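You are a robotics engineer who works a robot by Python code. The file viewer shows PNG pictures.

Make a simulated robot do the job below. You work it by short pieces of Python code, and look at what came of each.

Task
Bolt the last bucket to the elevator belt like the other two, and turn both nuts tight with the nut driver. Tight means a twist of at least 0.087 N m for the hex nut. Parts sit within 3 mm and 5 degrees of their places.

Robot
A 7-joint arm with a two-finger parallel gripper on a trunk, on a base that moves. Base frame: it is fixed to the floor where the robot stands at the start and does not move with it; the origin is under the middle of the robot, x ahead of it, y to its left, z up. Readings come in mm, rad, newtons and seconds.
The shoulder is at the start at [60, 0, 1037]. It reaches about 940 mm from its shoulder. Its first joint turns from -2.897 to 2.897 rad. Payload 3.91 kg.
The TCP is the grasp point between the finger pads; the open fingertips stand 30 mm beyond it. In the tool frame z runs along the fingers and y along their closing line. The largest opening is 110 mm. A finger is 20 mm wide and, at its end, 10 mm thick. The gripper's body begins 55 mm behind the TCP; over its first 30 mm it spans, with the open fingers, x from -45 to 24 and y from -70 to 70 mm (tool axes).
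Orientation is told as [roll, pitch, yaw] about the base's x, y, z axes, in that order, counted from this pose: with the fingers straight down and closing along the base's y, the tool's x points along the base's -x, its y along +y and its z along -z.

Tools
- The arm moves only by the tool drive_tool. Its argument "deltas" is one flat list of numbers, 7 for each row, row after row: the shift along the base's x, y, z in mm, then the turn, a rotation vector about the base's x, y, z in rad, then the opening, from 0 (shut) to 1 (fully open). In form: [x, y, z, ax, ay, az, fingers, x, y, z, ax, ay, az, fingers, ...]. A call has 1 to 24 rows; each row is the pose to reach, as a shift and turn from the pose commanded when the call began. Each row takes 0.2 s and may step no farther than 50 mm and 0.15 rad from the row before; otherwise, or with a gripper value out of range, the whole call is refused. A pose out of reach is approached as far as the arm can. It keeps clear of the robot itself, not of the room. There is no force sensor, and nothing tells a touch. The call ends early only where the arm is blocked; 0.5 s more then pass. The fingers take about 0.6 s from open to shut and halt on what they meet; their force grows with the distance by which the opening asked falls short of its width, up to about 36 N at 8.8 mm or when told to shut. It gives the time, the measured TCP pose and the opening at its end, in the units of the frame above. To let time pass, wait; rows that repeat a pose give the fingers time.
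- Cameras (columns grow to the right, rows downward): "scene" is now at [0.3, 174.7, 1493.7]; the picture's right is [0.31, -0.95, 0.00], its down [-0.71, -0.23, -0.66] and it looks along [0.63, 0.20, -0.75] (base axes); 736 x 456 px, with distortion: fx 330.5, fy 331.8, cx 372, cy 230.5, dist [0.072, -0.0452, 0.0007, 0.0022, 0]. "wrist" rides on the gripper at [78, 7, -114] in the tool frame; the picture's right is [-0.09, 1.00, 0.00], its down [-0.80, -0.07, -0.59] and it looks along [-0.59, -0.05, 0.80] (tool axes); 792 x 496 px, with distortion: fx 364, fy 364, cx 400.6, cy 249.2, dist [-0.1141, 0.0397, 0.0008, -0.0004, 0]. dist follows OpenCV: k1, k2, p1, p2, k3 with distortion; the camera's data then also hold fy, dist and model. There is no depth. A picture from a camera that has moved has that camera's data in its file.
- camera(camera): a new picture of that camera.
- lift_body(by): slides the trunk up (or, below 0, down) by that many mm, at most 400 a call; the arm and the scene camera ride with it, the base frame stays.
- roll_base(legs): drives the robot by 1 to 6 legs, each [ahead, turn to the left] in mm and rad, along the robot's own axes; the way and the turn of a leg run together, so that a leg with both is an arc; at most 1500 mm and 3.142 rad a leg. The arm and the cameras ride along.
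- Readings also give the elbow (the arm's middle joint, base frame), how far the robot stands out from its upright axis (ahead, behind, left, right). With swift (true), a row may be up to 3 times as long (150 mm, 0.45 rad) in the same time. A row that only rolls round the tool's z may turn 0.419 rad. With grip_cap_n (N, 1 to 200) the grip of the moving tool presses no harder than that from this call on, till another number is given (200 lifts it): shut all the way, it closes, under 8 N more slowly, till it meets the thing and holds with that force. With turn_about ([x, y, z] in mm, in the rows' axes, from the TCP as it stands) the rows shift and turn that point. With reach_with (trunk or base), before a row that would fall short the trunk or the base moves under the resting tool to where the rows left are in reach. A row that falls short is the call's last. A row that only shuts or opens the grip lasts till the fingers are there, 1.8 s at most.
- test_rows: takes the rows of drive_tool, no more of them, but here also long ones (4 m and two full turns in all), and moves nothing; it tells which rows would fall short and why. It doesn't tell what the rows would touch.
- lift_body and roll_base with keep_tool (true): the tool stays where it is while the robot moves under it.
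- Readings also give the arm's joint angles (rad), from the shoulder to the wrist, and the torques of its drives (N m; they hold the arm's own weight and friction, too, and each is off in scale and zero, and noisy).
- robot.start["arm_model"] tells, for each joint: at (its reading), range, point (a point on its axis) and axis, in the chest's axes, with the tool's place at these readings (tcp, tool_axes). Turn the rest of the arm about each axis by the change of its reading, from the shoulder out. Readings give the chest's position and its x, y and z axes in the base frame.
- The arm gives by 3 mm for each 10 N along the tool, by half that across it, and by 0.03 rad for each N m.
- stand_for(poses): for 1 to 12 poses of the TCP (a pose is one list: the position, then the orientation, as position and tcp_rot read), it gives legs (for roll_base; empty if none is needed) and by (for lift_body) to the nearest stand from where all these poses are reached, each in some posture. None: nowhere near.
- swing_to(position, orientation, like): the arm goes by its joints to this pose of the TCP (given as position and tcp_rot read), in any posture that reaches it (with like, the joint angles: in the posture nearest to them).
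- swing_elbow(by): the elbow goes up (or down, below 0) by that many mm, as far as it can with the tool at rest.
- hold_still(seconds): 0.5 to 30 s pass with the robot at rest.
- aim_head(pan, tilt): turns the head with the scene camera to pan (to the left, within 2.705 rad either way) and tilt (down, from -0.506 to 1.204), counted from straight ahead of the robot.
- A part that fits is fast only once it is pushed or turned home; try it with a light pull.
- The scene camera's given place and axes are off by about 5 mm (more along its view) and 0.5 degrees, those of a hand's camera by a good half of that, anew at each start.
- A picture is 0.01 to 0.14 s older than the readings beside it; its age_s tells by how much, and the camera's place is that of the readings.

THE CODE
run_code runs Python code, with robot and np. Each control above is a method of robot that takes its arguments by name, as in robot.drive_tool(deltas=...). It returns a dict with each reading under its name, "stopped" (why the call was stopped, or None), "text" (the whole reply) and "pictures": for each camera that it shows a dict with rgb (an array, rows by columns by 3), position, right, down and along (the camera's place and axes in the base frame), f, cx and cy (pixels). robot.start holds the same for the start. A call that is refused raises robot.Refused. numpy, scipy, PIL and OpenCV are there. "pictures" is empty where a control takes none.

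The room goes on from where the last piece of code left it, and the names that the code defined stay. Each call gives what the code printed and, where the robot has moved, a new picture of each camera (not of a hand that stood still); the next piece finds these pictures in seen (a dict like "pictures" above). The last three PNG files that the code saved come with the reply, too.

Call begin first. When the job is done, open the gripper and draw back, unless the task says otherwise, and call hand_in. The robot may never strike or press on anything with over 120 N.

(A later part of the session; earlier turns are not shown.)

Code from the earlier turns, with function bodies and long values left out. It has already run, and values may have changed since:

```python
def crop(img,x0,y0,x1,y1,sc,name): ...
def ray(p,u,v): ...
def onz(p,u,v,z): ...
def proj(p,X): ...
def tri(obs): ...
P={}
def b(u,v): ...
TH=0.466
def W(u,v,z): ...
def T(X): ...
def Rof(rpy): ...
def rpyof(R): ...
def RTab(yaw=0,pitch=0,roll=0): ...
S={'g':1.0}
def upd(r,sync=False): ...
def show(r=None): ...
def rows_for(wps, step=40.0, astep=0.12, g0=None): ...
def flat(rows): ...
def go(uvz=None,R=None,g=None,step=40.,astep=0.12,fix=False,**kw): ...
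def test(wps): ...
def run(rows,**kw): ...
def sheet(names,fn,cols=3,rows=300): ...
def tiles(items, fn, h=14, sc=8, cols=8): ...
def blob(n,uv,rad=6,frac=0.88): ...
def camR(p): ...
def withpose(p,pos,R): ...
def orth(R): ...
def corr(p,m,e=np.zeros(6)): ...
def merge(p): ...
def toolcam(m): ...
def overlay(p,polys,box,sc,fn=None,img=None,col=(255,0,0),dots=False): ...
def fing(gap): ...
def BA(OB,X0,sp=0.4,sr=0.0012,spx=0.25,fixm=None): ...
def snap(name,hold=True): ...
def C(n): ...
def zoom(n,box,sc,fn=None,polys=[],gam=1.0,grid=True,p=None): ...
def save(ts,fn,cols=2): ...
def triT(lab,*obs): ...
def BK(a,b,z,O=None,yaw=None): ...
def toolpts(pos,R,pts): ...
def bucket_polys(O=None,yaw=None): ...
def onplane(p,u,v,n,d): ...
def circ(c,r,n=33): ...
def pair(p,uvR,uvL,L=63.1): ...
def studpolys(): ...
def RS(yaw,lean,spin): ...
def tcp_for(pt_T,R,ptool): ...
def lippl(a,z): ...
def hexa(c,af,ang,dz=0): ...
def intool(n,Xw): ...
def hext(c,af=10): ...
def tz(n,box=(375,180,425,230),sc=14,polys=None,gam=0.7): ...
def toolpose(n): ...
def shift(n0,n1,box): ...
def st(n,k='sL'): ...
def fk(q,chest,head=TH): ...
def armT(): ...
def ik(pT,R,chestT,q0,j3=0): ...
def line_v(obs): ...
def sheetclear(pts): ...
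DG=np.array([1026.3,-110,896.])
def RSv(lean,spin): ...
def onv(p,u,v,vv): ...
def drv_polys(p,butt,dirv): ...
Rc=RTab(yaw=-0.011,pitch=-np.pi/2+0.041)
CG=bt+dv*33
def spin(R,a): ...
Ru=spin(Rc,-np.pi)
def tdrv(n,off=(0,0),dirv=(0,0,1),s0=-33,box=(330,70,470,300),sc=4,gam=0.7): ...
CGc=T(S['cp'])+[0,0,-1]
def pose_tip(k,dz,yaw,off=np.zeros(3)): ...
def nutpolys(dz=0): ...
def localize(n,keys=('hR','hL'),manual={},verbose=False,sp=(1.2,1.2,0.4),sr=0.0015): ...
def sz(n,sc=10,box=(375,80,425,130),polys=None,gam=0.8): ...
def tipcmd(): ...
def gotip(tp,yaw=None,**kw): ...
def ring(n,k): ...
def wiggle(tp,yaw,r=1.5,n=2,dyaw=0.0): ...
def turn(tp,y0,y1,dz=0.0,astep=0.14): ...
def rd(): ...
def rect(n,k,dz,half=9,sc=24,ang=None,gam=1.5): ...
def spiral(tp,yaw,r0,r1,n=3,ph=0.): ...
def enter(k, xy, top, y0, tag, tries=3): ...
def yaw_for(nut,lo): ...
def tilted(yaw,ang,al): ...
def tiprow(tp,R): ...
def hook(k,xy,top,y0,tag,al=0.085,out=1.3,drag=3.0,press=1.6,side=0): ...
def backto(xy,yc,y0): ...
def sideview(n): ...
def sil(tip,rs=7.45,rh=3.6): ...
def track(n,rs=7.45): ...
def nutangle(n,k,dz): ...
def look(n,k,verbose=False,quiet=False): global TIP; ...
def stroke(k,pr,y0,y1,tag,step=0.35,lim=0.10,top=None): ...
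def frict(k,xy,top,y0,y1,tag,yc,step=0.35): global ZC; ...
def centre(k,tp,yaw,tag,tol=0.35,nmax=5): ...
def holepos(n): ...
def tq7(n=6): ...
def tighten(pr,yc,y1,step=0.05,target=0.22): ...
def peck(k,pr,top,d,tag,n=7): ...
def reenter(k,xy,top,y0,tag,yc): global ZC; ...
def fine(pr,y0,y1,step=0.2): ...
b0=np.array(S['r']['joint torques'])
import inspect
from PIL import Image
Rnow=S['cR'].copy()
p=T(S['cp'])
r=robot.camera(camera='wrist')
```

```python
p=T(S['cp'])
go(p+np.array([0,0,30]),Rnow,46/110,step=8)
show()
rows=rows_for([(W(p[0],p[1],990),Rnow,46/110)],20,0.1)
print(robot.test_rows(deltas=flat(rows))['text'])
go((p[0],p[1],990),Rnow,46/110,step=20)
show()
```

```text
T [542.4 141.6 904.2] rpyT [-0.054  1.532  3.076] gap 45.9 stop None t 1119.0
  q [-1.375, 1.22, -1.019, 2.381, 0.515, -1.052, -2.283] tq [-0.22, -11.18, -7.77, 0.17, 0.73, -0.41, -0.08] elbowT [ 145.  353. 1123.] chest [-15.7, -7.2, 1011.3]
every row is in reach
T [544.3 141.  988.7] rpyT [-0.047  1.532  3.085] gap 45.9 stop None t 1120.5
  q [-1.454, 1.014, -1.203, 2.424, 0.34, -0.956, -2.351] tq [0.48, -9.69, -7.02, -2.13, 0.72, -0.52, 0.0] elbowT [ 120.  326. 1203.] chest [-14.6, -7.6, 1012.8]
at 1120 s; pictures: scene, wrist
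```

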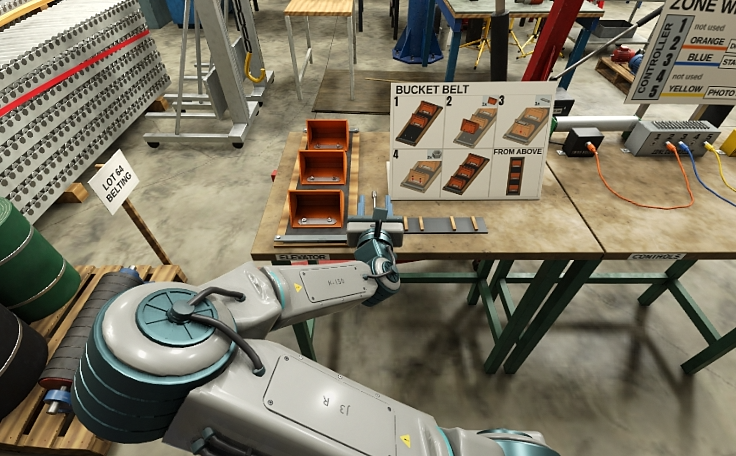

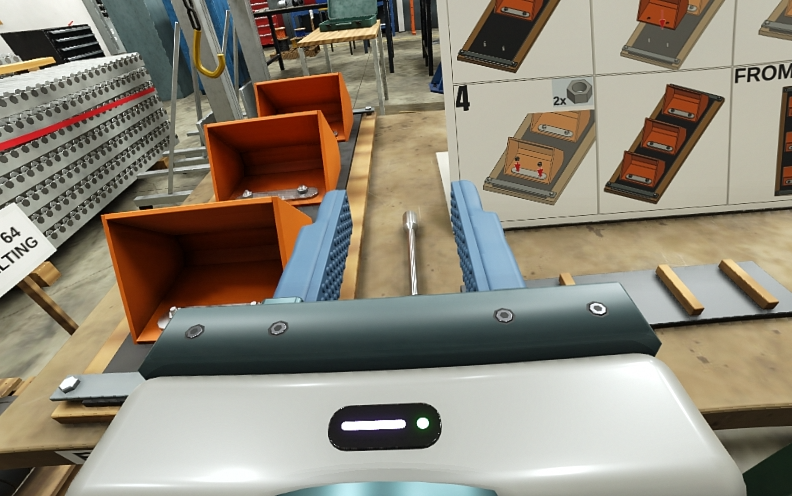

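```python
p=T(S['cp'])
way=[(W(545,130,1040),Rnow,46/110),(W(545,130,1040),spin(Rnow,np.pi/2),46/110),(W(545,130,1040),spin(Rnow,np.pi-0.001),46/110),(W(555,135,1030),RTab(pitch=-0.8),46/110),(W(560,140,1000),RTab(),46/110)]
print(np.round(Rc,2),np.round(spin(Rnow,np.pi-0.001),2), np.round(RTab(pitch=-0.8),2))
rows=rows_for(way,40,0.3)
print(len(rows))
print(robot.test_rows(deltas=flat(rows))['text'])
print(robot.start['arm_model'])
```

```text
[[-0.04 -0.44  0.9 ]
 [-0.02  0.9   0.44]
 [-1.    0.   -0.04]] [[-0.04 -0.44  0.9 ]
 [-0.02  0.9   0.44]
 [-1.   -0.   -0.04]] [[-0.62 -0.45  0.64]
 [-0.31  0.89  0.32]
 [-0.72  0.   -0.7 ]]
20
every row is in reach
{'at': [0.35291, 0.08639, -0.04206, 1.6818, 0.00367, 1.3734, -0.39567], 'range': [[-2.86234, 2.86234], [-1.46608, 2.05949], [-2.56563, 2.56563], [0.03491, 2.56563], [-2.86234, 2.86234], [-2.00713, 2.00713], [-3.00197, 3.00197]], 'point': [[60.0, 0.0, -159.9], [60.0, 0.0, 0.1], [69.2, -3.4, 113.6], [125.5, -25.9, 375.4], [233.7, -70.9, 390.5], [449.1, -160.9, 343.8], [449.1, -160.9, 273.8]], 'axis': [[0.0, 0.0, -1.0], [0.3457, 0.9384, 0.0], [0.0809, -0.0298, 0.9963], [0.3847, 0.923, -0.0036], [0.9049, -0.3779, -0.196], [0.3854, 0.9228, 0.0], [0.0, 0.0, -1.0]], 'slides': [False, False, False, False, False, False, False], 'tcp': [449.1, -160.9, 138.8], 'tool_axes': [[-1.0, 0.0, 0.0], [0.0, 1.0, 0.0], [0.0, 0.0, -1.0]]}
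at 1120 s; pictures: scene, wrist
```

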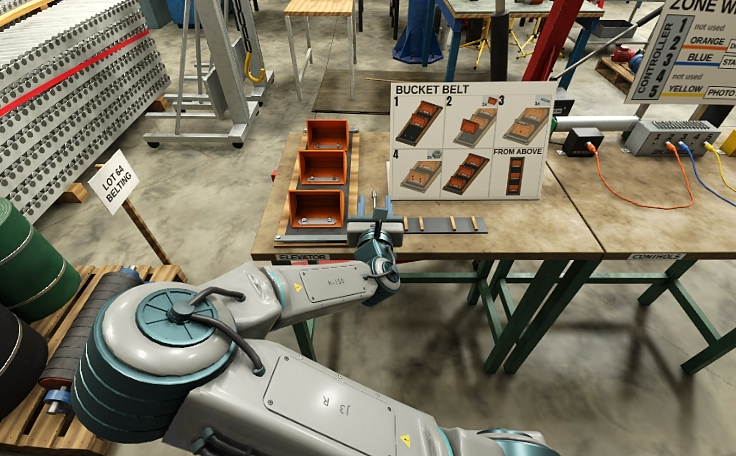

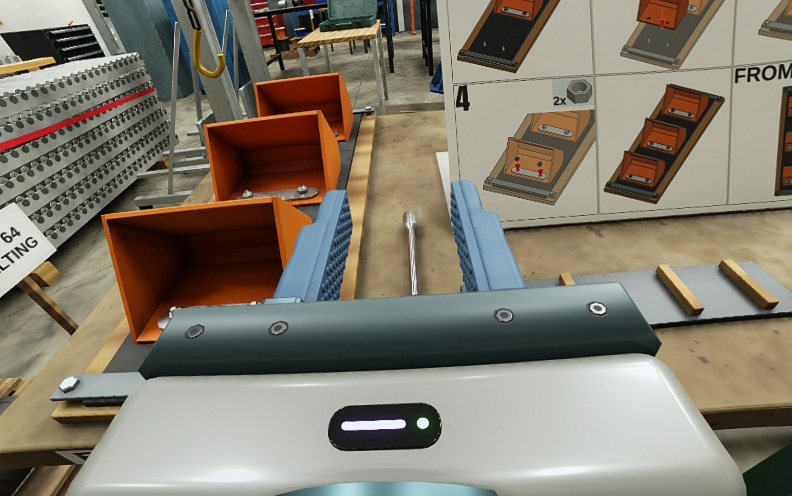

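```python
g=46/110
go((545,130,1040),Rnow,g,step=20); show()
go((545,130,1040),spin(Rnow,np.pi/2),g,astep=0.14); show()
go((545,130,1040),spin(Rnow,np.pi-0.001),g,astep=0.14); show()
go((555,135,1030),RTab(pitch=-0.8),g,astep=0.1); show()
go((560,140,1010),RTab(),g,astep=0.1); show()
```

```text
T [ 544.5  131.9 1038. ] rpyT [-0.042  1.53   3.092] gap 45.9 stop None t 1121.6
  q [-1.506, 0.881, -1.33, 2.428, 0.223, -0.89, -2.405] tq [0.33, -8.52, -6.65, -3.82, 0.56, -0.46, 0.01] elbowT [  99.  295. 1242.] chest [-14.1, -5.9, 1011.0]
T [ 543.5  132.1 1039.3] rpyT [-1.525 -0.002  1.561] gap 45.9 stop None t 1124.4
  q [-1.208, 0.487, -0.887, 2.428, 0.405, -1.026, -1.374] tq [-0.16, -8.56, -3.98, -5.3, 0.1, -0.62, -0.12] elbowT [ 141.  174. 1337.] chest [-14.2, -5.9, 1011.0]
T [ 543.9  131.9 1039.6] rpyT [ 0.011 -1.528 -0.018] gap 45.9 stop None t 1127.2
  q [-0.867, 0.37, -0.492, 2.428, 0.442, -1.108, -0.003] tq [0.4, -8.3, -2.09, -4.93, 0.09, -0.76, -0.01] elbowT [ 163.  117. 1352.] chest [-14.0, -6.0, 1011.0]
T [ 554.1  137.7 1027.6] rpyT [ 0.004 -0.8   -0.006] gap 45.9 stop None t 1129.5
  q [-1.433, 0.463, -1.297, 2.129, 1.216, 0.209, -0.775] tq [0.32, -6.91, -4.22, -6.99, 0.07, -0.38, -0.02] elbowT [ 104.  170. 1349.] chest [-13.9, -6.0, 1011.5]
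T [ 559.4  141.  1008.8] rpyT [-0.004  0.    -0.002] gap 45.9 stop None t 1131.7
  q [-1.031, 0.817, -1.262, 1.562, 0.787, 1.353, -0.316] tq [-0.18, -12.38, -7.2, -5.46, 0.02, 0.01, -0.08] elbowT [ 220.  227. 1260.] chest [-14.0, -6.1, 1011.3]
at 1132 s; pictures: scene, wrist
```

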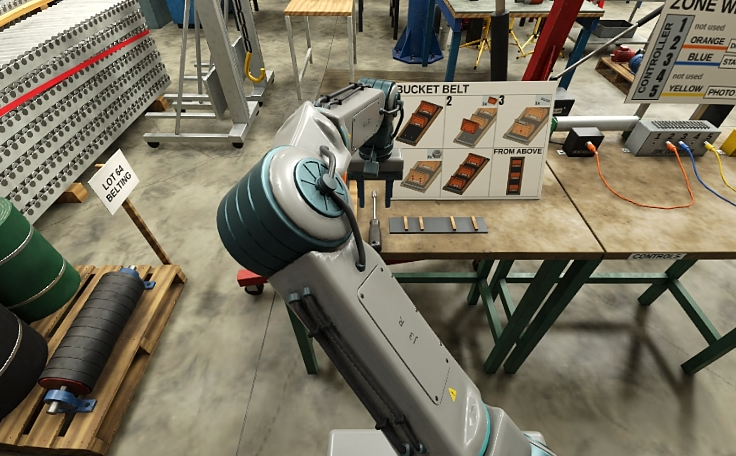

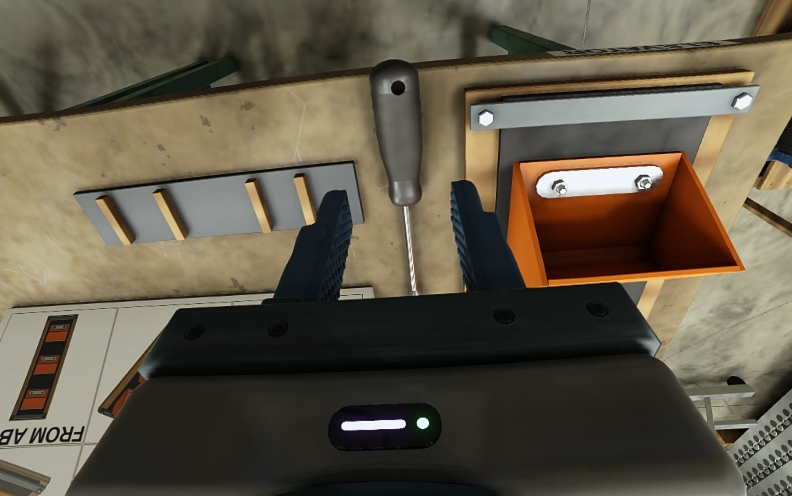

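```python
snap('rg1')
c=C('rg1')
for name,px,z in [('butt',(393,60),876),('handle end',(406,205),874),('hole',(398,87),890),('shaft',(414,285),870)]:
    print(name, np.round(onz(c,px,z),1))
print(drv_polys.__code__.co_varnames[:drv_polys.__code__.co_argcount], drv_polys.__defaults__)
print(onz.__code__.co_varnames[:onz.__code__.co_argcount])
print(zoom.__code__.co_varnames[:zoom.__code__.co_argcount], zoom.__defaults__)
zoom('rg1',(320,40,500,310),3,'/tmp/z.png')
```

```text
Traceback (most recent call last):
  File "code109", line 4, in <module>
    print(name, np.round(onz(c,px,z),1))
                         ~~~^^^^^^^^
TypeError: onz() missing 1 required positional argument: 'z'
at 1132 s; pictures: scene, wrist
```

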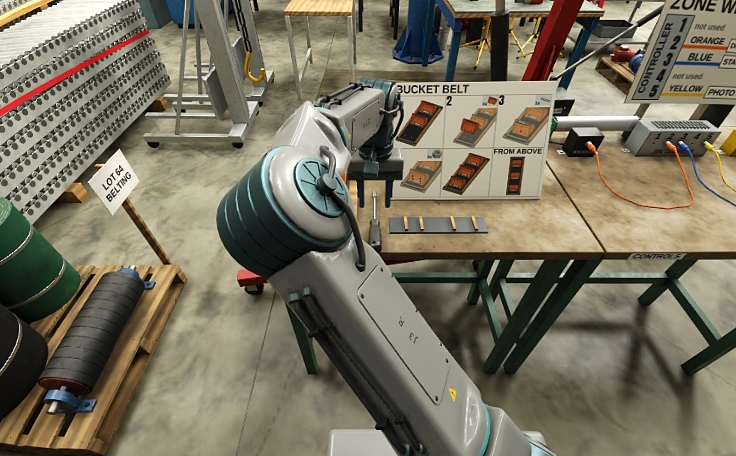

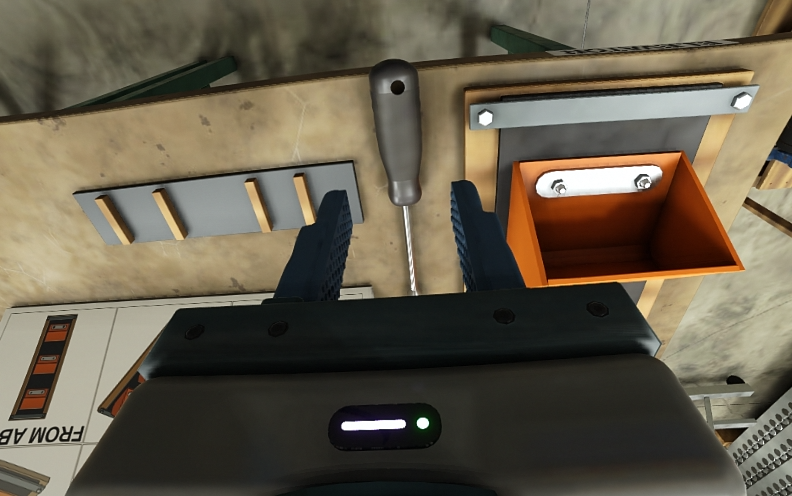

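```python
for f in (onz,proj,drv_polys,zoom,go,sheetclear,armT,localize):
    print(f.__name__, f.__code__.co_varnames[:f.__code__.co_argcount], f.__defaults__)
for name,px,z in [('butt',(393,60),876),('handle end',(406,205),874),('hole',(398,87),890),('shaft',(414,285),870),('studL',(645,181),894),('studR',(559,186),894)]:
    x=onz(c,px[0],px[1],z)
    print(name, np.round(x,1), np.round(T(x),1))
```

```text
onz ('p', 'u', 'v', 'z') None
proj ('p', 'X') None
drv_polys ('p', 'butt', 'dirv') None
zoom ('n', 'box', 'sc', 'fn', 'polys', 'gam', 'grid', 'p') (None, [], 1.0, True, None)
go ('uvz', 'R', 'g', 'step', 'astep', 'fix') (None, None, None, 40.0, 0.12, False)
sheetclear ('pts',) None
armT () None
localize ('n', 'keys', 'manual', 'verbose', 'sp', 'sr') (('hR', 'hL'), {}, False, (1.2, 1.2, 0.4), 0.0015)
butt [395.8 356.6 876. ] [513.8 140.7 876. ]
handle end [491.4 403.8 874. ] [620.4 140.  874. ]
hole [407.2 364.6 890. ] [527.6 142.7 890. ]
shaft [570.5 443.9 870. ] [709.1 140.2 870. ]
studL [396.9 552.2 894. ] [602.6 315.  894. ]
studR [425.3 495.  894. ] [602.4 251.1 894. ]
at 1132 s; pictures: none, as the robot has not moved
```

```python
g=45/110
go((561,140.3,940),RTab(),g,step=25); show()
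snap('rg2'); c=C('rg2')
go((561,140.3,915),RTab(),g,step=10,fix=True); show()
```

```text
T [561.4 142.  939.2] rpyT [-0.004 -0.002 -0.002] gap 44.6 stop None t 1133.4
  q [-1.007, 0.892, -1.182, 1.644, 0.871, 1.222, -0.37] tq [-0.1, -13.09, -7.18, -5.09, -0.03, 0.11, -0.03] elbowT [ 235.  239. 1241.] chest [-15.2, -4.4, 1012.1]
T [561.  138.1 915.3] rpyT [-0.004 -0.002 -0.002] gap 44.6 stop None t 1135.3
  q [-0.99, 0.913, -1.145, 1.669, 0.894, 1.175, -0.391] tq [0.12, -13.43, -6.97, -5.05, -0.03, 0.06, -0.07] elbowT [ 244.  242. 1232.] chest [-15.1, -4.6, 1012.1]
at 1135 s; pictures: scene, wrist
```

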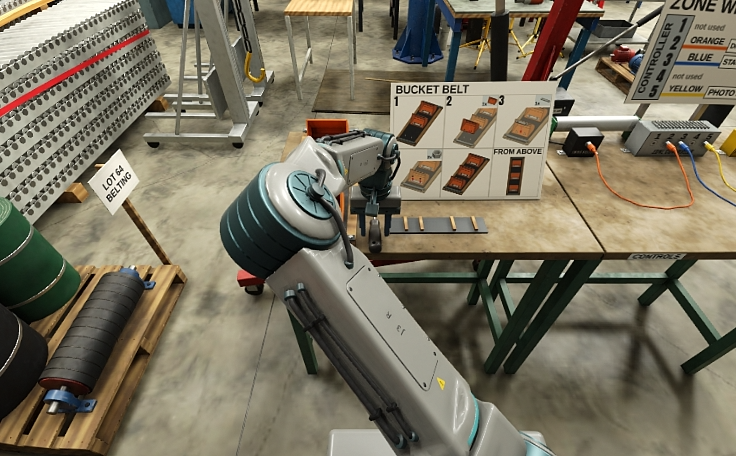

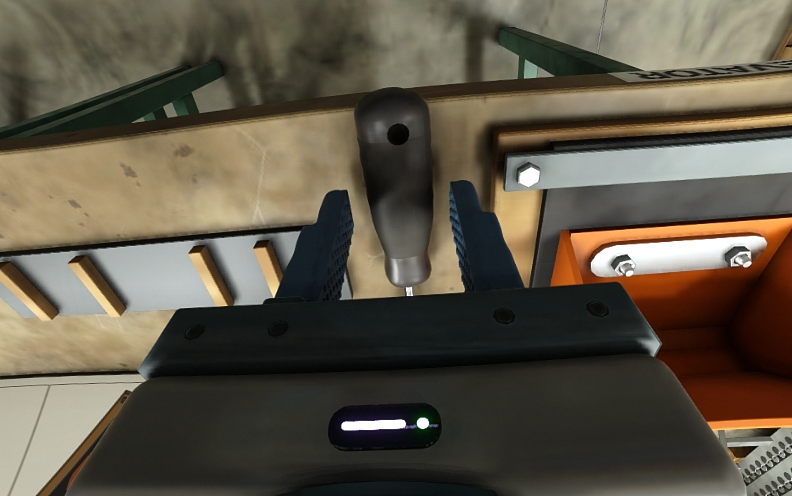

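```python
p=T(S['cp']); print(p)
go((p[0],p[1]+0.5,896),RTab(),g,step=6); show()
go(None,None,0,grip_cap_n=12); 
go(None,None,0,grip_cap_n=200); robot.hold_still(seconds=0.6); show()
GP=T(np.array(S['r']['position']) if 'position' in S['r'] else S['cp']); print(GP)
```

```text
[561.  140.3 915. ]
T [560.5 140.5 895.7] rpyT [-0.004  0.    -0.003] gap 44.6 stop None t 1136.4
  q [-0.984, 0.939, -1.129, 1.679, 0.923, 1.15, -0.407] tq [0.12, -13.35, -7.29, -4.48, 0.04, 0.02, -0.04] elbowT [ 247.  244. 1222.] chest [-15.9, -6.5, 1011.7]
T [560.5 140.  894.6] rpyT [ 0.003 -0.    -0.005] gap 32.7 stop None t 1138.3
  q [-0.979, 0.937, -1.124, 1.679, 0.925, 1.148, -0.408] tq [0.03, -13.1, -7.43, -4.97, 0.11, 0.0, -0.01] elbowT [ 250.  241. 1222.] chest [-15.9, -6.7, 1011.7]
[560.466 140.001 894.6  ]
at 1139 s; pictures: scene, wrist
```

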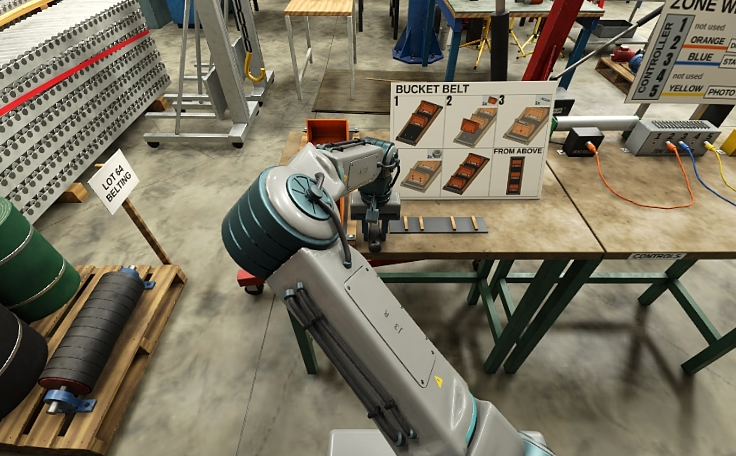

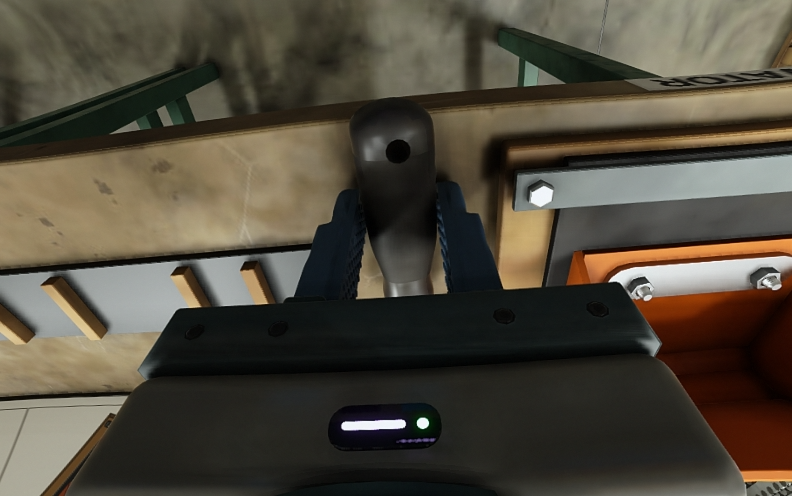

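```python
go((561,140.5,915),RTab(),0,step=8); show()
go((561,140.5,1060),RTab(),0,step=25); show()
```

```text
T [561.9 138.6 914.7] rpyT [ 0.003  0.002 -0.005] gap 32.7 stop None t 1139.7
  q [-0.986, 0.909, -1.141, 1.665, 0.894, 1.18, -0.389] tq [0.5, -13.21, -7.25, -5.7, -0.03, 0.1, 0.02] elbowT [ 241.  239. 1232.] chest [-15.9, -6.7, 1011.7]
T [ 560.9  138.7 1061. ] rpyT [ 0.004  0.005 -0.003] gap 32.7 stop None t 1141.4
  q [-1.018, 0.763, -1.29, 1.47, 0.735, 1.457, -0.278] tq [0.44, -11.97, -6.79, -6.72, 0.08, 0.05, -0.08] elbowT [ 216.  211. 1279.] chest [-15.8, -6.5, 1011.7]
at 1141 s; pictures: scene, wrist
```

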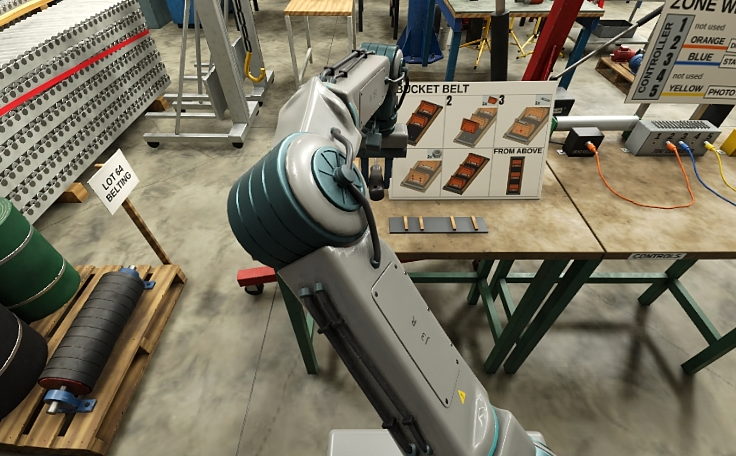

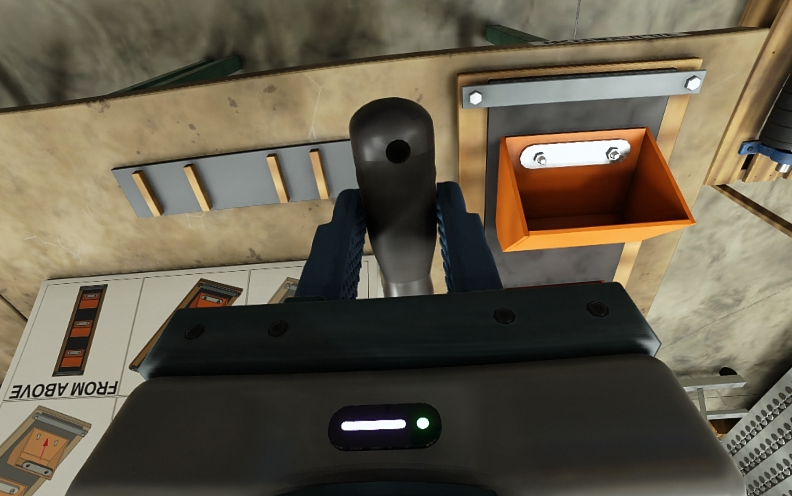

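```python
r=robot.lift_body(by=150); upd(r,True); show()
go((560,100,1225),RTab(),0,step=25); show()
rows=rows_for([(W(520,-20,1230),RTab(yaw=np.pi/2),0)],40,0.12)
print(len(rows), robot.test_rows(deltas=flat(rows))['text'])
go((520,-20,1230),RTab(yaw=np.pi/2),0,astep=0.1); show()
```

```text
T [ 560.3  139.  1208.4] rpyT [ 0.002  0.005 -0.003] gap 32.7 stop None t 1143.8
  q [-1.021, 0.771, -1.299, 1.47, 0.745, 1.459, -0.283] tq [0.25, -12.75, -7.11, -6.62, -0.05, 0.06, -0.01] elbowT [ 214.  213. 1426.] chest [-15.2, -6.4, 1160.6]
T [ 561.    98.9 1226.9] rpyT [ 0.001 -0.002  0.004] gap 32.7 stop None t 1144.9
  q [-0.97, 0.726, -1.306, 1.477, 0.703, 1.464, -0.347] tq [0.53, -12.1, -6.51, -6.81, -0.07, 0.08, -0.08] elbowT [ 220.  195. 1438.] chest [-15.1, -6.5, 1160.6]
14 every row is in reach
T [ 519.6  -21.4 1232.6] rpyT [-0.001 -0.007  1.577] gap 32.7 stop None t 1148.6
  q [-0.724, 0.412, -1.019, 1.649, 0.372, 1.286, -1.944] tq [-0.32, -9.12, -4.15, -8.62, 0.0, 0.09, -0.01] elbowT [ 191.   87. 1506.] chest [-15.2, -6.4, 1160.4]
at 1149 s; pictures: scene, wrist
```

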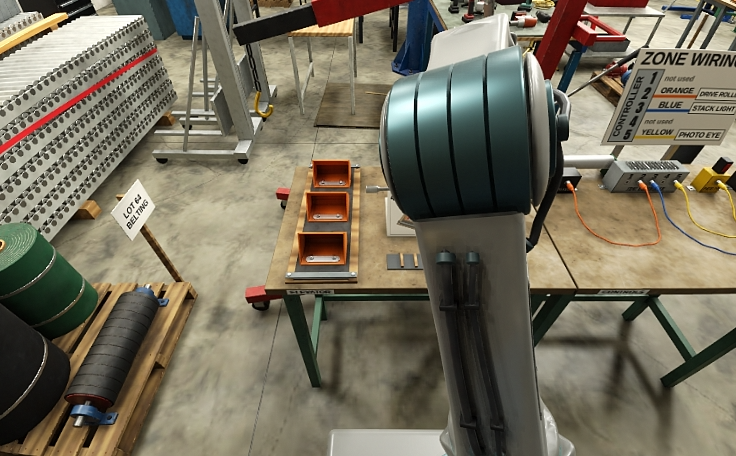

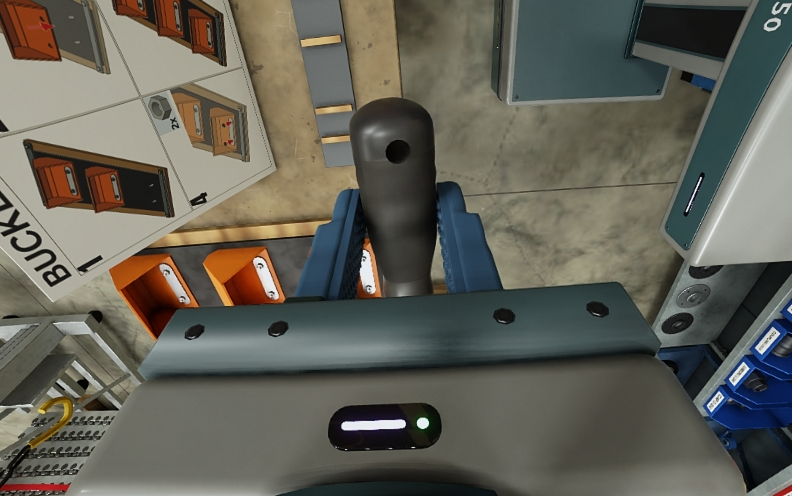

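```python
r=robot.roll_base(legs=[[320,0]]); upd(r,True); show(); print(r['text'])
```

```text
T [ 838.1  -23.8 1232. ] rpyT [ 0.    -0.006  1.574] gap 32.7 stop None t 1151.0
  q [-0.724, 0.412, -1.021, 1.649, 0.372, 1.286, -1.943] tq [0.23, -9.07, -3.85, -8.51, 0.06, 0.19, -0.06] elbowT [ 510.   85. 1502.] chest [269.9, 135.4, 1160.3]
t: 1151.0
position: [759.4, 355.3, 1232.0]
tcp_rot: [0.0, -0.006, 2.04]
finger_gap: 32.7
joint angles: [-0.724, 0.412, -1.021, 1.649, 0.372, 1.286, -1.943]
joint torques: [0.23, -9.07, -3.85, -8.51, 0.06, 0.19, -0.06]
elbow: [417.1, 305.2, 1502.3]
trunk travel left (down, up): [-607.0, 3.0]
robot x, y, heading: [267.1, 133.8, 0.46]
stands out: [594.0, 255.0, 258.0, 258.0]
chest position: [269.9, 135.4, 1160.3]
chest axes: [[0.8955, 0.4451, -0.0005], [-0.4451, 0.8955, -0.0001], [0.0004, 0.0003, 1.0]]
head pan, tilt: [0.0, 0.798]
at 1151 s; pictures: scene, wrist
```

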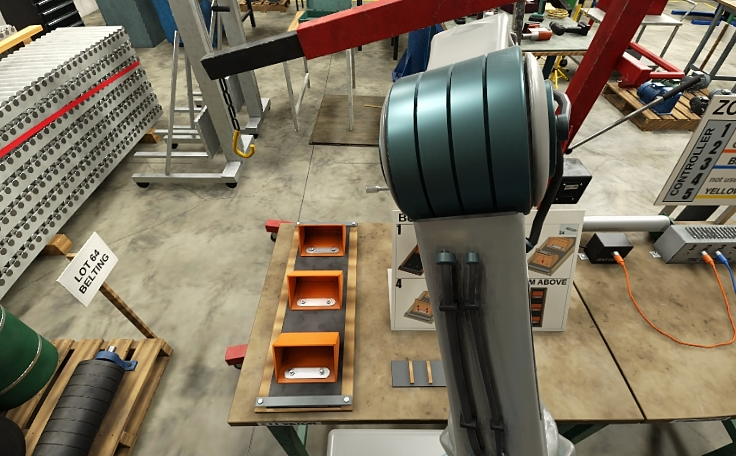

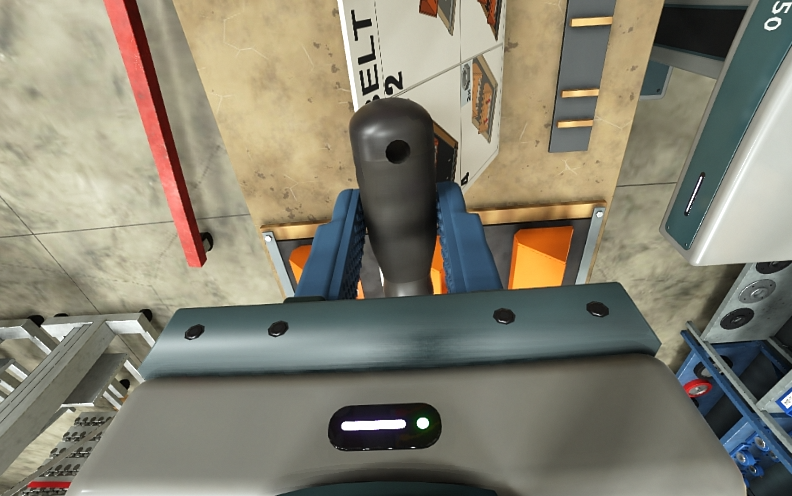

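```python
r=robot.roll_base(legs=[[32,0]]); upd(r,True); show(); print(r['text'])
Ry=RTab(yaw=np.pi/2)
rows=rows_for([(W(900,-90,1230),Ry,0),(W(1026,-110,1190),Ry,0),(W(1026.3,-110,896),Ry,0)],40,0.12)
print(len(rows), robot.test_rows(deltas=flat(rows))['text'])
print(sheetclear(armT()))
```

```text
T [ 870.3  -23.1 1233.3] rpyT [-0.002 -0.006  1.574] gap 32.7 stop None t 1152.3
  q [-0.724, 0.412, -1.021, 1.649, 0.372, 1.288, -1.943] tq [-0.15, -9.28, -3.79, -7.92, 0.07, 0.05, -0.02] elbowT [ 540.   88. 1501.] chest [297.8, 148.7, 1162.5]
t: 1152.3
position: [787.9, 370.4, 1233.3]
tcp_rot: [-0.002, -0.006, 2.04]
finger_gap: 32.7
joint angles: [-0.724, 0.412, -1.021, 1.649, 0.372, 1.288, -1.943]
joint torques: [-0.15, -9.28, -3.79, -7.92, 0.07, 0.05, -0.02]
elbow: [443.2, 321.0, 1500.9]
trunk travel left (down, up): [-607.0, 3.0]
robot x, y, heading: [295.6, 147.3, 0.462]
stands out: [593.0, 256.0, 258.0, 258.0]
chest position: [297.8, 148.7, 1162.5]
chest axes: [[0.8952, 0.4456, 0.0003], [-0.4456, 0.8952, -0.0001], [-0.0003, 0.0, 1.0]]
head pan, tilt: [0.0, 0.799]
14 every row is in reach
[432. 433. 312. 107.]
at 1152 s; pictures: scene, wrist
```

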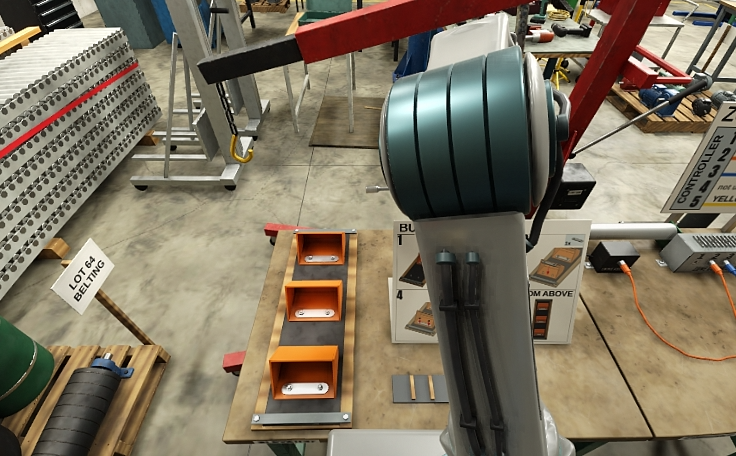

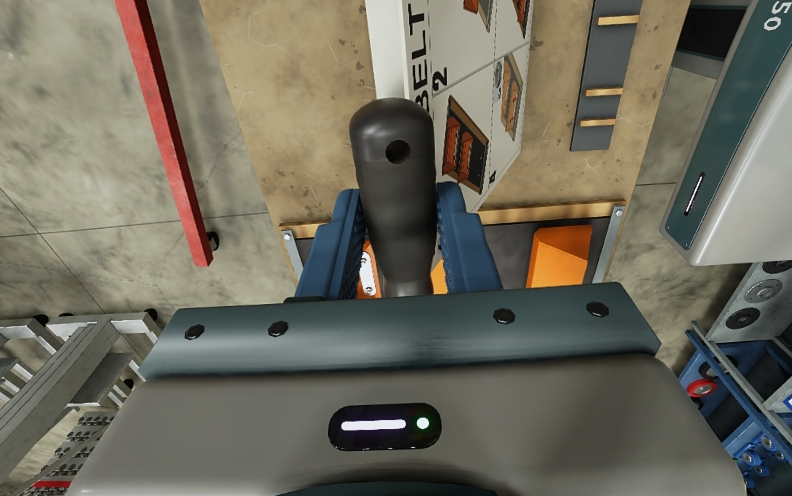

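```python
go((930,-90,1235),Ry,0,step=25); show(); print(sheetclear(armT()))
go((1026,-110,1190),Ry,0,step=25); show(); print(sheetclear(armT()))
go((1026,-110,1080),Ry,0,step=20); show(); print(sheetclear(armT())); print(np.round(armT()))
snap('pb1')
print([k for k in P.keys()])
```

```text
T [ 930.8  -90.5 1234.4] rpyT [-0.002 -0.007  1.574] gap 32.7 stop None t 1153.6
  q [-0.417, 0.586, -0.923, 1.382, 0.471, 1.401, -2.082] tq [-0.27, -12.76, -4.87, -7.61, 0.01, 0.03, 0.01] elbowT [ 616.   64. 1466.] chest [298.1, 148.9, 1162.5]
[403. 381. 319. 126.]
T [1026.1 -110.1 1187.9] rpyT [ 0.004 -0.003  1.573] gap 32.7 stop None t 1155.1
  q [-0.183, 0.881, -0.824, 0.955, 0.606, 1.515, -2.035] tq [-0.13, -16.78, -4.56, -7.29, 0.09, 0.04, -0.1] elbowT [ 705.   27. 1381.] chest [298.0, 148.8, 1162.9]
[305. 287. 278. 172.]
T [1026.6 -109.7 1078.6] rpyT [ 0.002 -0.003  1.573] gap 32.7 stop None t 1156.8
  q [-0.218, 0.963, -0.785, 1.145, 0.654, 1.278, -2.098] tq [0.02, -17.07, -5.49, -6.98, 0.06, 0.11, -0.06] elbowT [ 716.   39. 1357.] chest [298.3, 148.9, 1163.0]
[274. 230. 202. 161.]
[[ 393.   -1. 1003.]
 [ 393.   -1. 1163.]
 [ 485.   19. 1228.]
 [ 719.   42. 1358.]
 [ 831.    4. 1354.]
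 [1028. -110. 1284.]
 [1027. -110. 1214.]
 [1027. -109. 1079.]]
['s0', 'w0', 'look0', 'look1', 'look2', 's1', 'w1', 's2', 'st1', 'c0', 'c1', 'c2', 'c3', 'c4', 'c5', 'c6', 'c7', 'c8', 'c9', 'c10', 'tmp', 'f1', 'f2', 'f3', 'r1', 'r2', 'r3', 'r4', 'r5', 'b1', 'b2', 'b3', 'b4', 'g1', 'g2', 'g3', 'g4', 'h1', 'h2', 'h3', 'h4', 'h5', 'h6', 'h7', 'k1', 't1', 't2', 't3', 't4', 't5', 't6', 't7', 't8', 't9', 't10', 'k2', 'n1a', 'n1b', 'n1c', 'n1d', 'a1', 'a2', 'a3', 'a4_0', 'a4_1', 'a4_2', 'a4_3', 'a4_4', 'a5_0', 'a5_1', 'a6_0', 'a6_1', 'a6_2', 'a6_3', 'a7', 'a8', 'a9', 'a10', 'n2a', 'n2b', 'n2c', 'n2d', 'b1_0', 'b1_1', 'b2_0', 'b2_1', 'b2_2', 'b2_3', 'b2_4', 'b2_5', 'k3', 'u1', 'u2', 'u3', 's3', 'u4', 'u5', 's4', 'd0', 'd1', 'd2', 'd3', 'd4', 'd5', 'd6', 's5', 'd7', 'd8', 'd9', 'd10', 'e1', 'e2', 'e3', 'e4', 'e5', 'e6', 'e7', 'e8', 'e9', 'e10', 'e11', 'e12', 'e13', 'e14', 'L0', 'L1', 'L2', 'L3', 'L4_0', 'L4_1', 'L5', 'L6', 'L7_0', 'L7_1', 'L7_2', 'L7_3', 'L7_4', 'L7_5', 'L7_6', 'L7_7', 'L7_8', 'L7_9', 'L7_10', 'L8', 'L9_0', 'L10', 'L11', 'L12', 'L13_0_0', 'L13_0_1', 'L13_0_2', 'L14_0', 'L15_0', 'L13_1_0', 'L13_1_1', 'L13_1_2', 'L14_1', 'L15_1', 'L13_2_0', 'L13_2_1', 'L13_2_2', 'L14_2', 'L15_2', 'L13_3_0', 'L13_3_1', 'L13_3_2', 'L14_3', 'L15_3', 'L16', 'L17_0', 'L17_1', 'L17_2', 'L17_3', 'L17_4', 'L17_5', 'L18_0', 'L18_1', 'L18_2', 'L19_0', 'L19_1', 'L20', 'L21_0', 'L21_1', 'L21_2', 'L21_3', 'L21_4', 'L21_5', 'L22_0_0', 'L22_0_1', 'L22_1_0', 'L23', 'L24_0', 'L24_1', 'L24_2', 'L25', 'M1c_0', 'M1c_1', 'M1c_2', 'M1c_3', 'M1p', 'M1s0', 'M1s1', 'M1s2', 'M2', 'M3c0', 'M3c1', 'M3p', 'M3d', 'M3u', 'M3r', 'M4', 'M5', 'N1c_0', 'N1c_1', 'N1c_2', 'N1p', 'N1e', 'N2c_0', 'N2c_1', 'N2c_2', 'N2z', 'N2p', 'N2e', 'N3c_0', 'N3c_1', 'N3z', 'N3p', 'N3in', 'N3e', 'N4c_0', 'N4c_1', 'N4c_2', 'N4c_3', 'N4z',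 'N4p', 'N4in', 'N4e', 'N5_0', 'N5_1', 'N5_2', 'N5_3', 'N5_4', 'N5_5', 'N5_6', 'N5_7', 'N6', 'N7', 'N8', 'N9', 'R1c_0', 'R1c_1', 'R1c_2', 'R1z', 'R1p', 'R1in', 'R1e', 'R2_0c_0', 'R2_0c_1', 'R2_0c_2', 'R2_0c_3', 'R2_0z', 'R2_0p', 'R3', 'R3k0', 'R4_0c_0', 'R4_0c_1', 'R4_0z', 'R4_0p', 'R4_1c_0', 'R4_1c_1', 'R4_1z', 'R4_1p', 'R4_1k0', 'R5_0c_0', 'R5_0z', 'R5_0p', 'R5_1c_0', 'R5_1c_1', 'R5_1z', 'R5_1p', 'R5_1k0', 'R5_2c_0', 'R5_2c_1', 'R5_2z', 'R5_2p', 'R5_2k0', 'R5_3c_0', 'R5_3z', 'R5_3p', 'R6', 'R7c_0', 'R7z', 'R7p', 'R7in', 'R8', 'Q1c_0', 'Q1c_1', 'Q1z', 'Q1p', 'Q1k0', 'Q1k1', 'Q1k2', 'Q1k3', 'Q1k4', 'Q1k5', 'Q1k6', 'Q3c_0', 'Q3c_1', 'Q3c_2', 'Q3p', 'Q5', 'Q6', 'Q7', 'p1', 'p2', 'p3', 'rg1', 'rg2', 'pb1']
at 1157 s; pictures: scene, wrist
```

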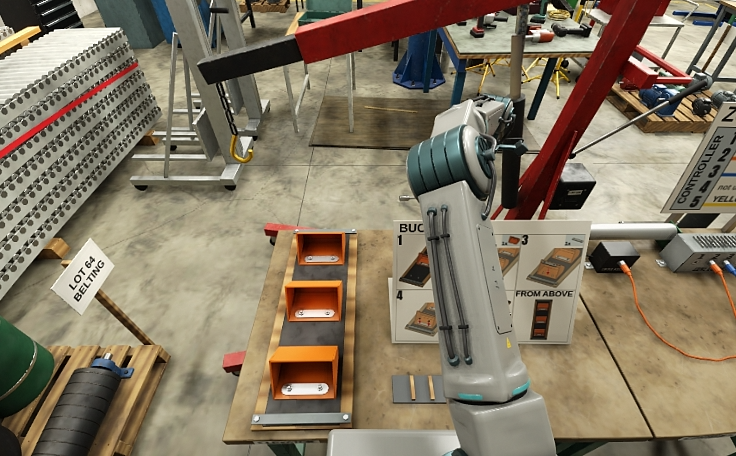

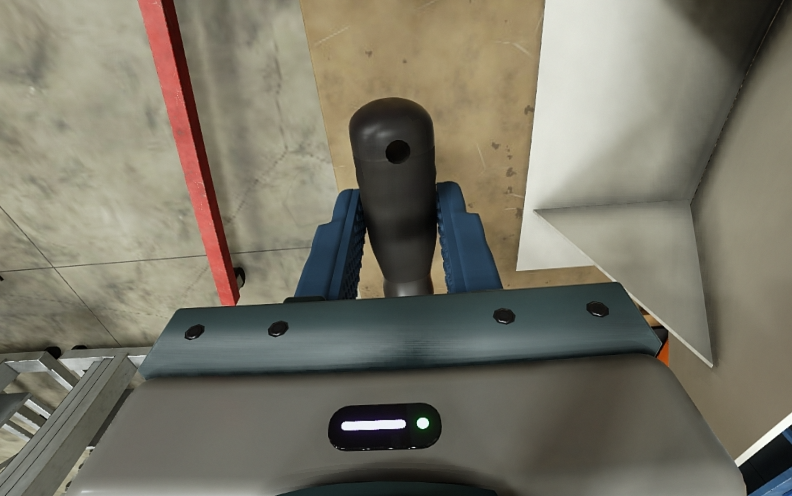

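```python
for k in ['d3','d4','d5','d6','d7','d8','d9','d10','pb1']:
    print(k, np.round(T(np.array(P[k]['position']))))
import cv2
def ortho(k,u0,u1,v0,v1,z=861,res=2):
    c=C(k)
    us=np.arange(u1,u0,-1/res); vs=np.arange(v1,v0,-1/res)
    UU,VV=np.meshgrid(us,vs,indexing='ij')
    X=np.stack([UU.ravel()*np.cos(TH)-VV.ravel()*np.sin(TH),UU.ravel()*np.sin(TH)+VV.ravel()*np.cos(TH),np.full(UU.size,z)],1)
    px=np.array(proj(c,X)).reshape(UU.shape+(2,)).astype(np.float32)
    return cv2.remap(P[k]['rgb'],px[...,0],px[...,1],cv2.INTER_LINEAR)
ims=[ortho(k,880,1120,-300,120) for k in ['d5','d6','d7','pb1']]
Image.fromarray(np.vstack([np.hstack(ims[:2]),np.hstack(ims[2:])])).save('/tmp/o.png')
```

```text
d3 [1022. -178. 1093.]
d4 [1094. -169. 1077.]
d5 [ 978.  -99. 1122.]
d6 [1020.  -59. 1093.]
d7 [1019. -186. 1038.]
d8 [1019. -187. 1009.]
d9 [1019. -188. 1008.]
d10 [1019. -188. 1039.]
pb1 [1021. -188. 1191.]
at 1157 s; pictures: o.png
```

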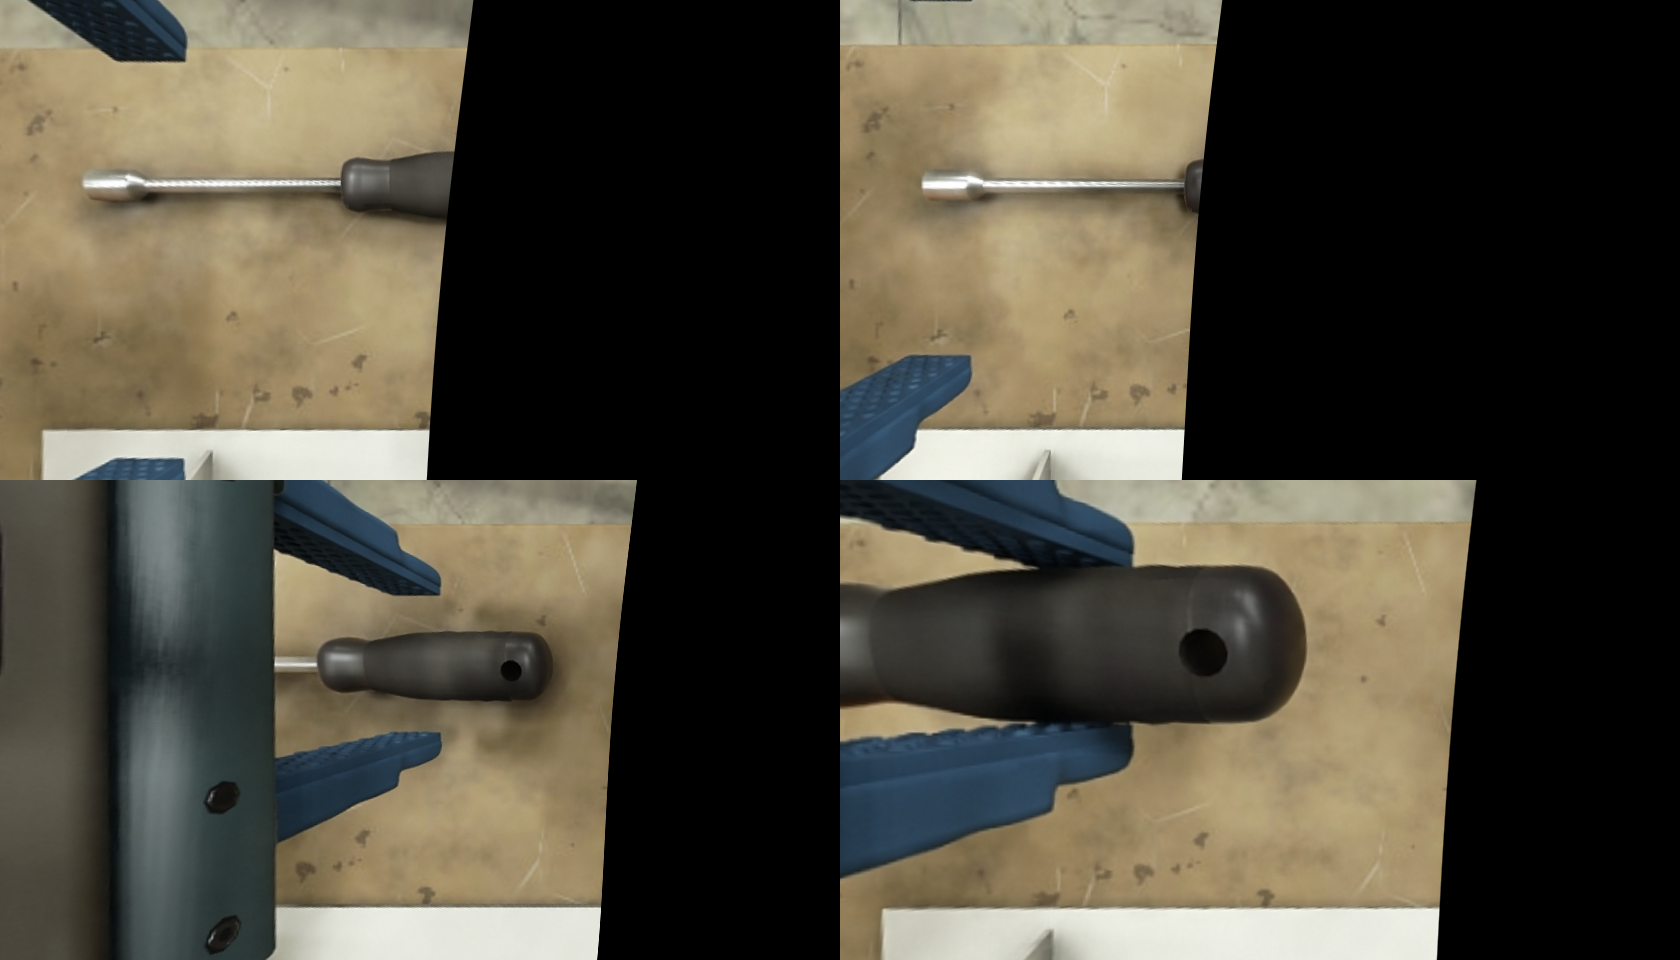

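```python
for z in (1020,970,930,906):
    go((1026.3,-110,z),Ry,0,step=15); show(); sc=sheetclear(armT()); print(sc)
    if min(sc)<82: print('stop'); break
print(np.round(armT()))
```

```text
T [1026.2 -108.8 1019.1] rpyT [ 0.004 -0.003  1.573] gap 32.7 stop None t 1158.6
  q [-0.218, 1.035, -0.764, 1.192, 0.703, 1.176, -2.131] tq [0.01, -17.45, -5.25, -6.22, 0.04, 0.06, -0.08] elbowT [ 733.   47. 1332.] chest [298.1, 148.7, 1162.2]
[246. 191. 158. 161.]
T [1026.4 -110.2  969.3] rpyT [ 0.004 -0.003  1.573] gap 32.7 stop None t 1159.8
  q [-0.202, 1.093, -0.717, 1.211, 0.721, 1.091, -2.143] tq [0.39, -17.87, -5.63, -6.08, 0.09, 0.11, -0.07] elbowT [ 743.   42. 1309.] chest [298.1, 148.7, 1162.2]
[223. 159. 125. 161.]
T [1026.8 -109.7  928.5] rpyT [ 0.002 -0.003  1.573] gap 32.7 stop None t 1161.0
  q [-0.194, 1.161, -0.705, 1.204, 0.764, 1.04, -2.162] tq [0.02, -17.87, -5.48, -5.55, 0.02, 0.05, -0.08] elbowT [ 750.   41. 1289.] chest [298.1, 148.6, 1163.6]
[198. 129.  99. 162.]
T [1027.3 -109.6  905.4] rpyT [ 0.002 -0.003  1.573] gap 32.7 stop None t 1162.2
  q [-0.183, 1.194, -0.682, 1.199, 0.771, 1.005, -2.166] tq [-0.06, -18.23, -5.53, -5.73, 0.07, 0.13, -0.03] elbowT [ 754.   37. 1277.] chest [298.1, 148.7, 1163.6]
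[186. 112.  85. 162.]
[[ 393.   -1. 1004.]
 [ 393.   -1. 1164.]
 [ 497.   18. 1206.]
 [ 756.   40. 1276.]
 [ 861.    1. 1239.]
 [1027. -111. 1110.]
 [1027. -111. 1040.]
 [1027. -110.  905.]]
at 1162 s; pictures: scene, wrist
```

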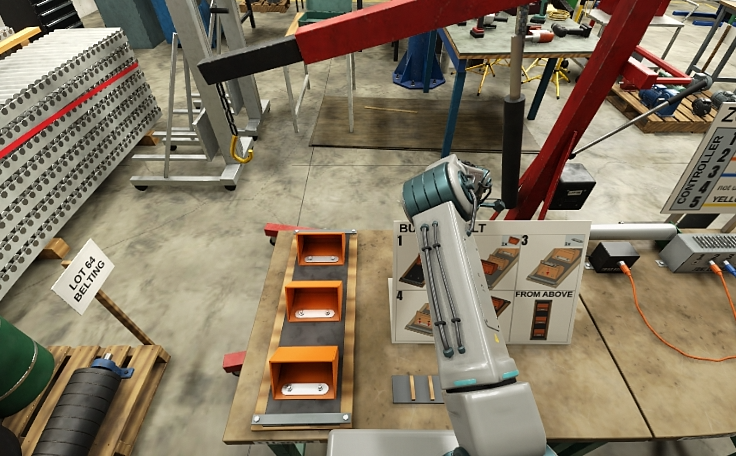

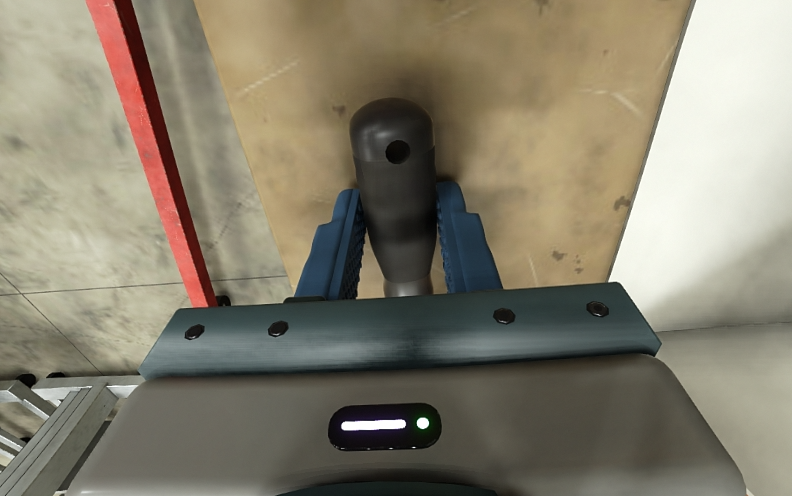

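```python
r=robot.swing_elbow(by=20); upd(r,True); show(); print(sheetclear(armT())); print(np.round(armT()))
```

```text
T [1027.8 -110.8  904.2] rpyT [ 0.002 -0.001  1.573] gap 32.7 stop None t 1163.0
  q [-0.096, 1.14, -0.496, 1.201, 0.567, 0.937, -2.065] tq [0.18, -17.92, -3.87, -6.55, 0.07, 0.14, -0.08] elbowT [ 754.   14. 1290.] chest [298.2, 148.4, 1163.3]
[200. 124.  90. 162.]
[[ 393.   -2. 1003.]
 [ 393.   -2. 1163.]
 [ 496.    8. 1211.]
 [ 752.   13. 1292.]
 [ 858.  -20. 1251.]
 [1027. -111. 1110.]
 [1027. -111. 1040.]
 [1026. -111.  905.]]
at 1163 s; pictures: scene, wrist
```

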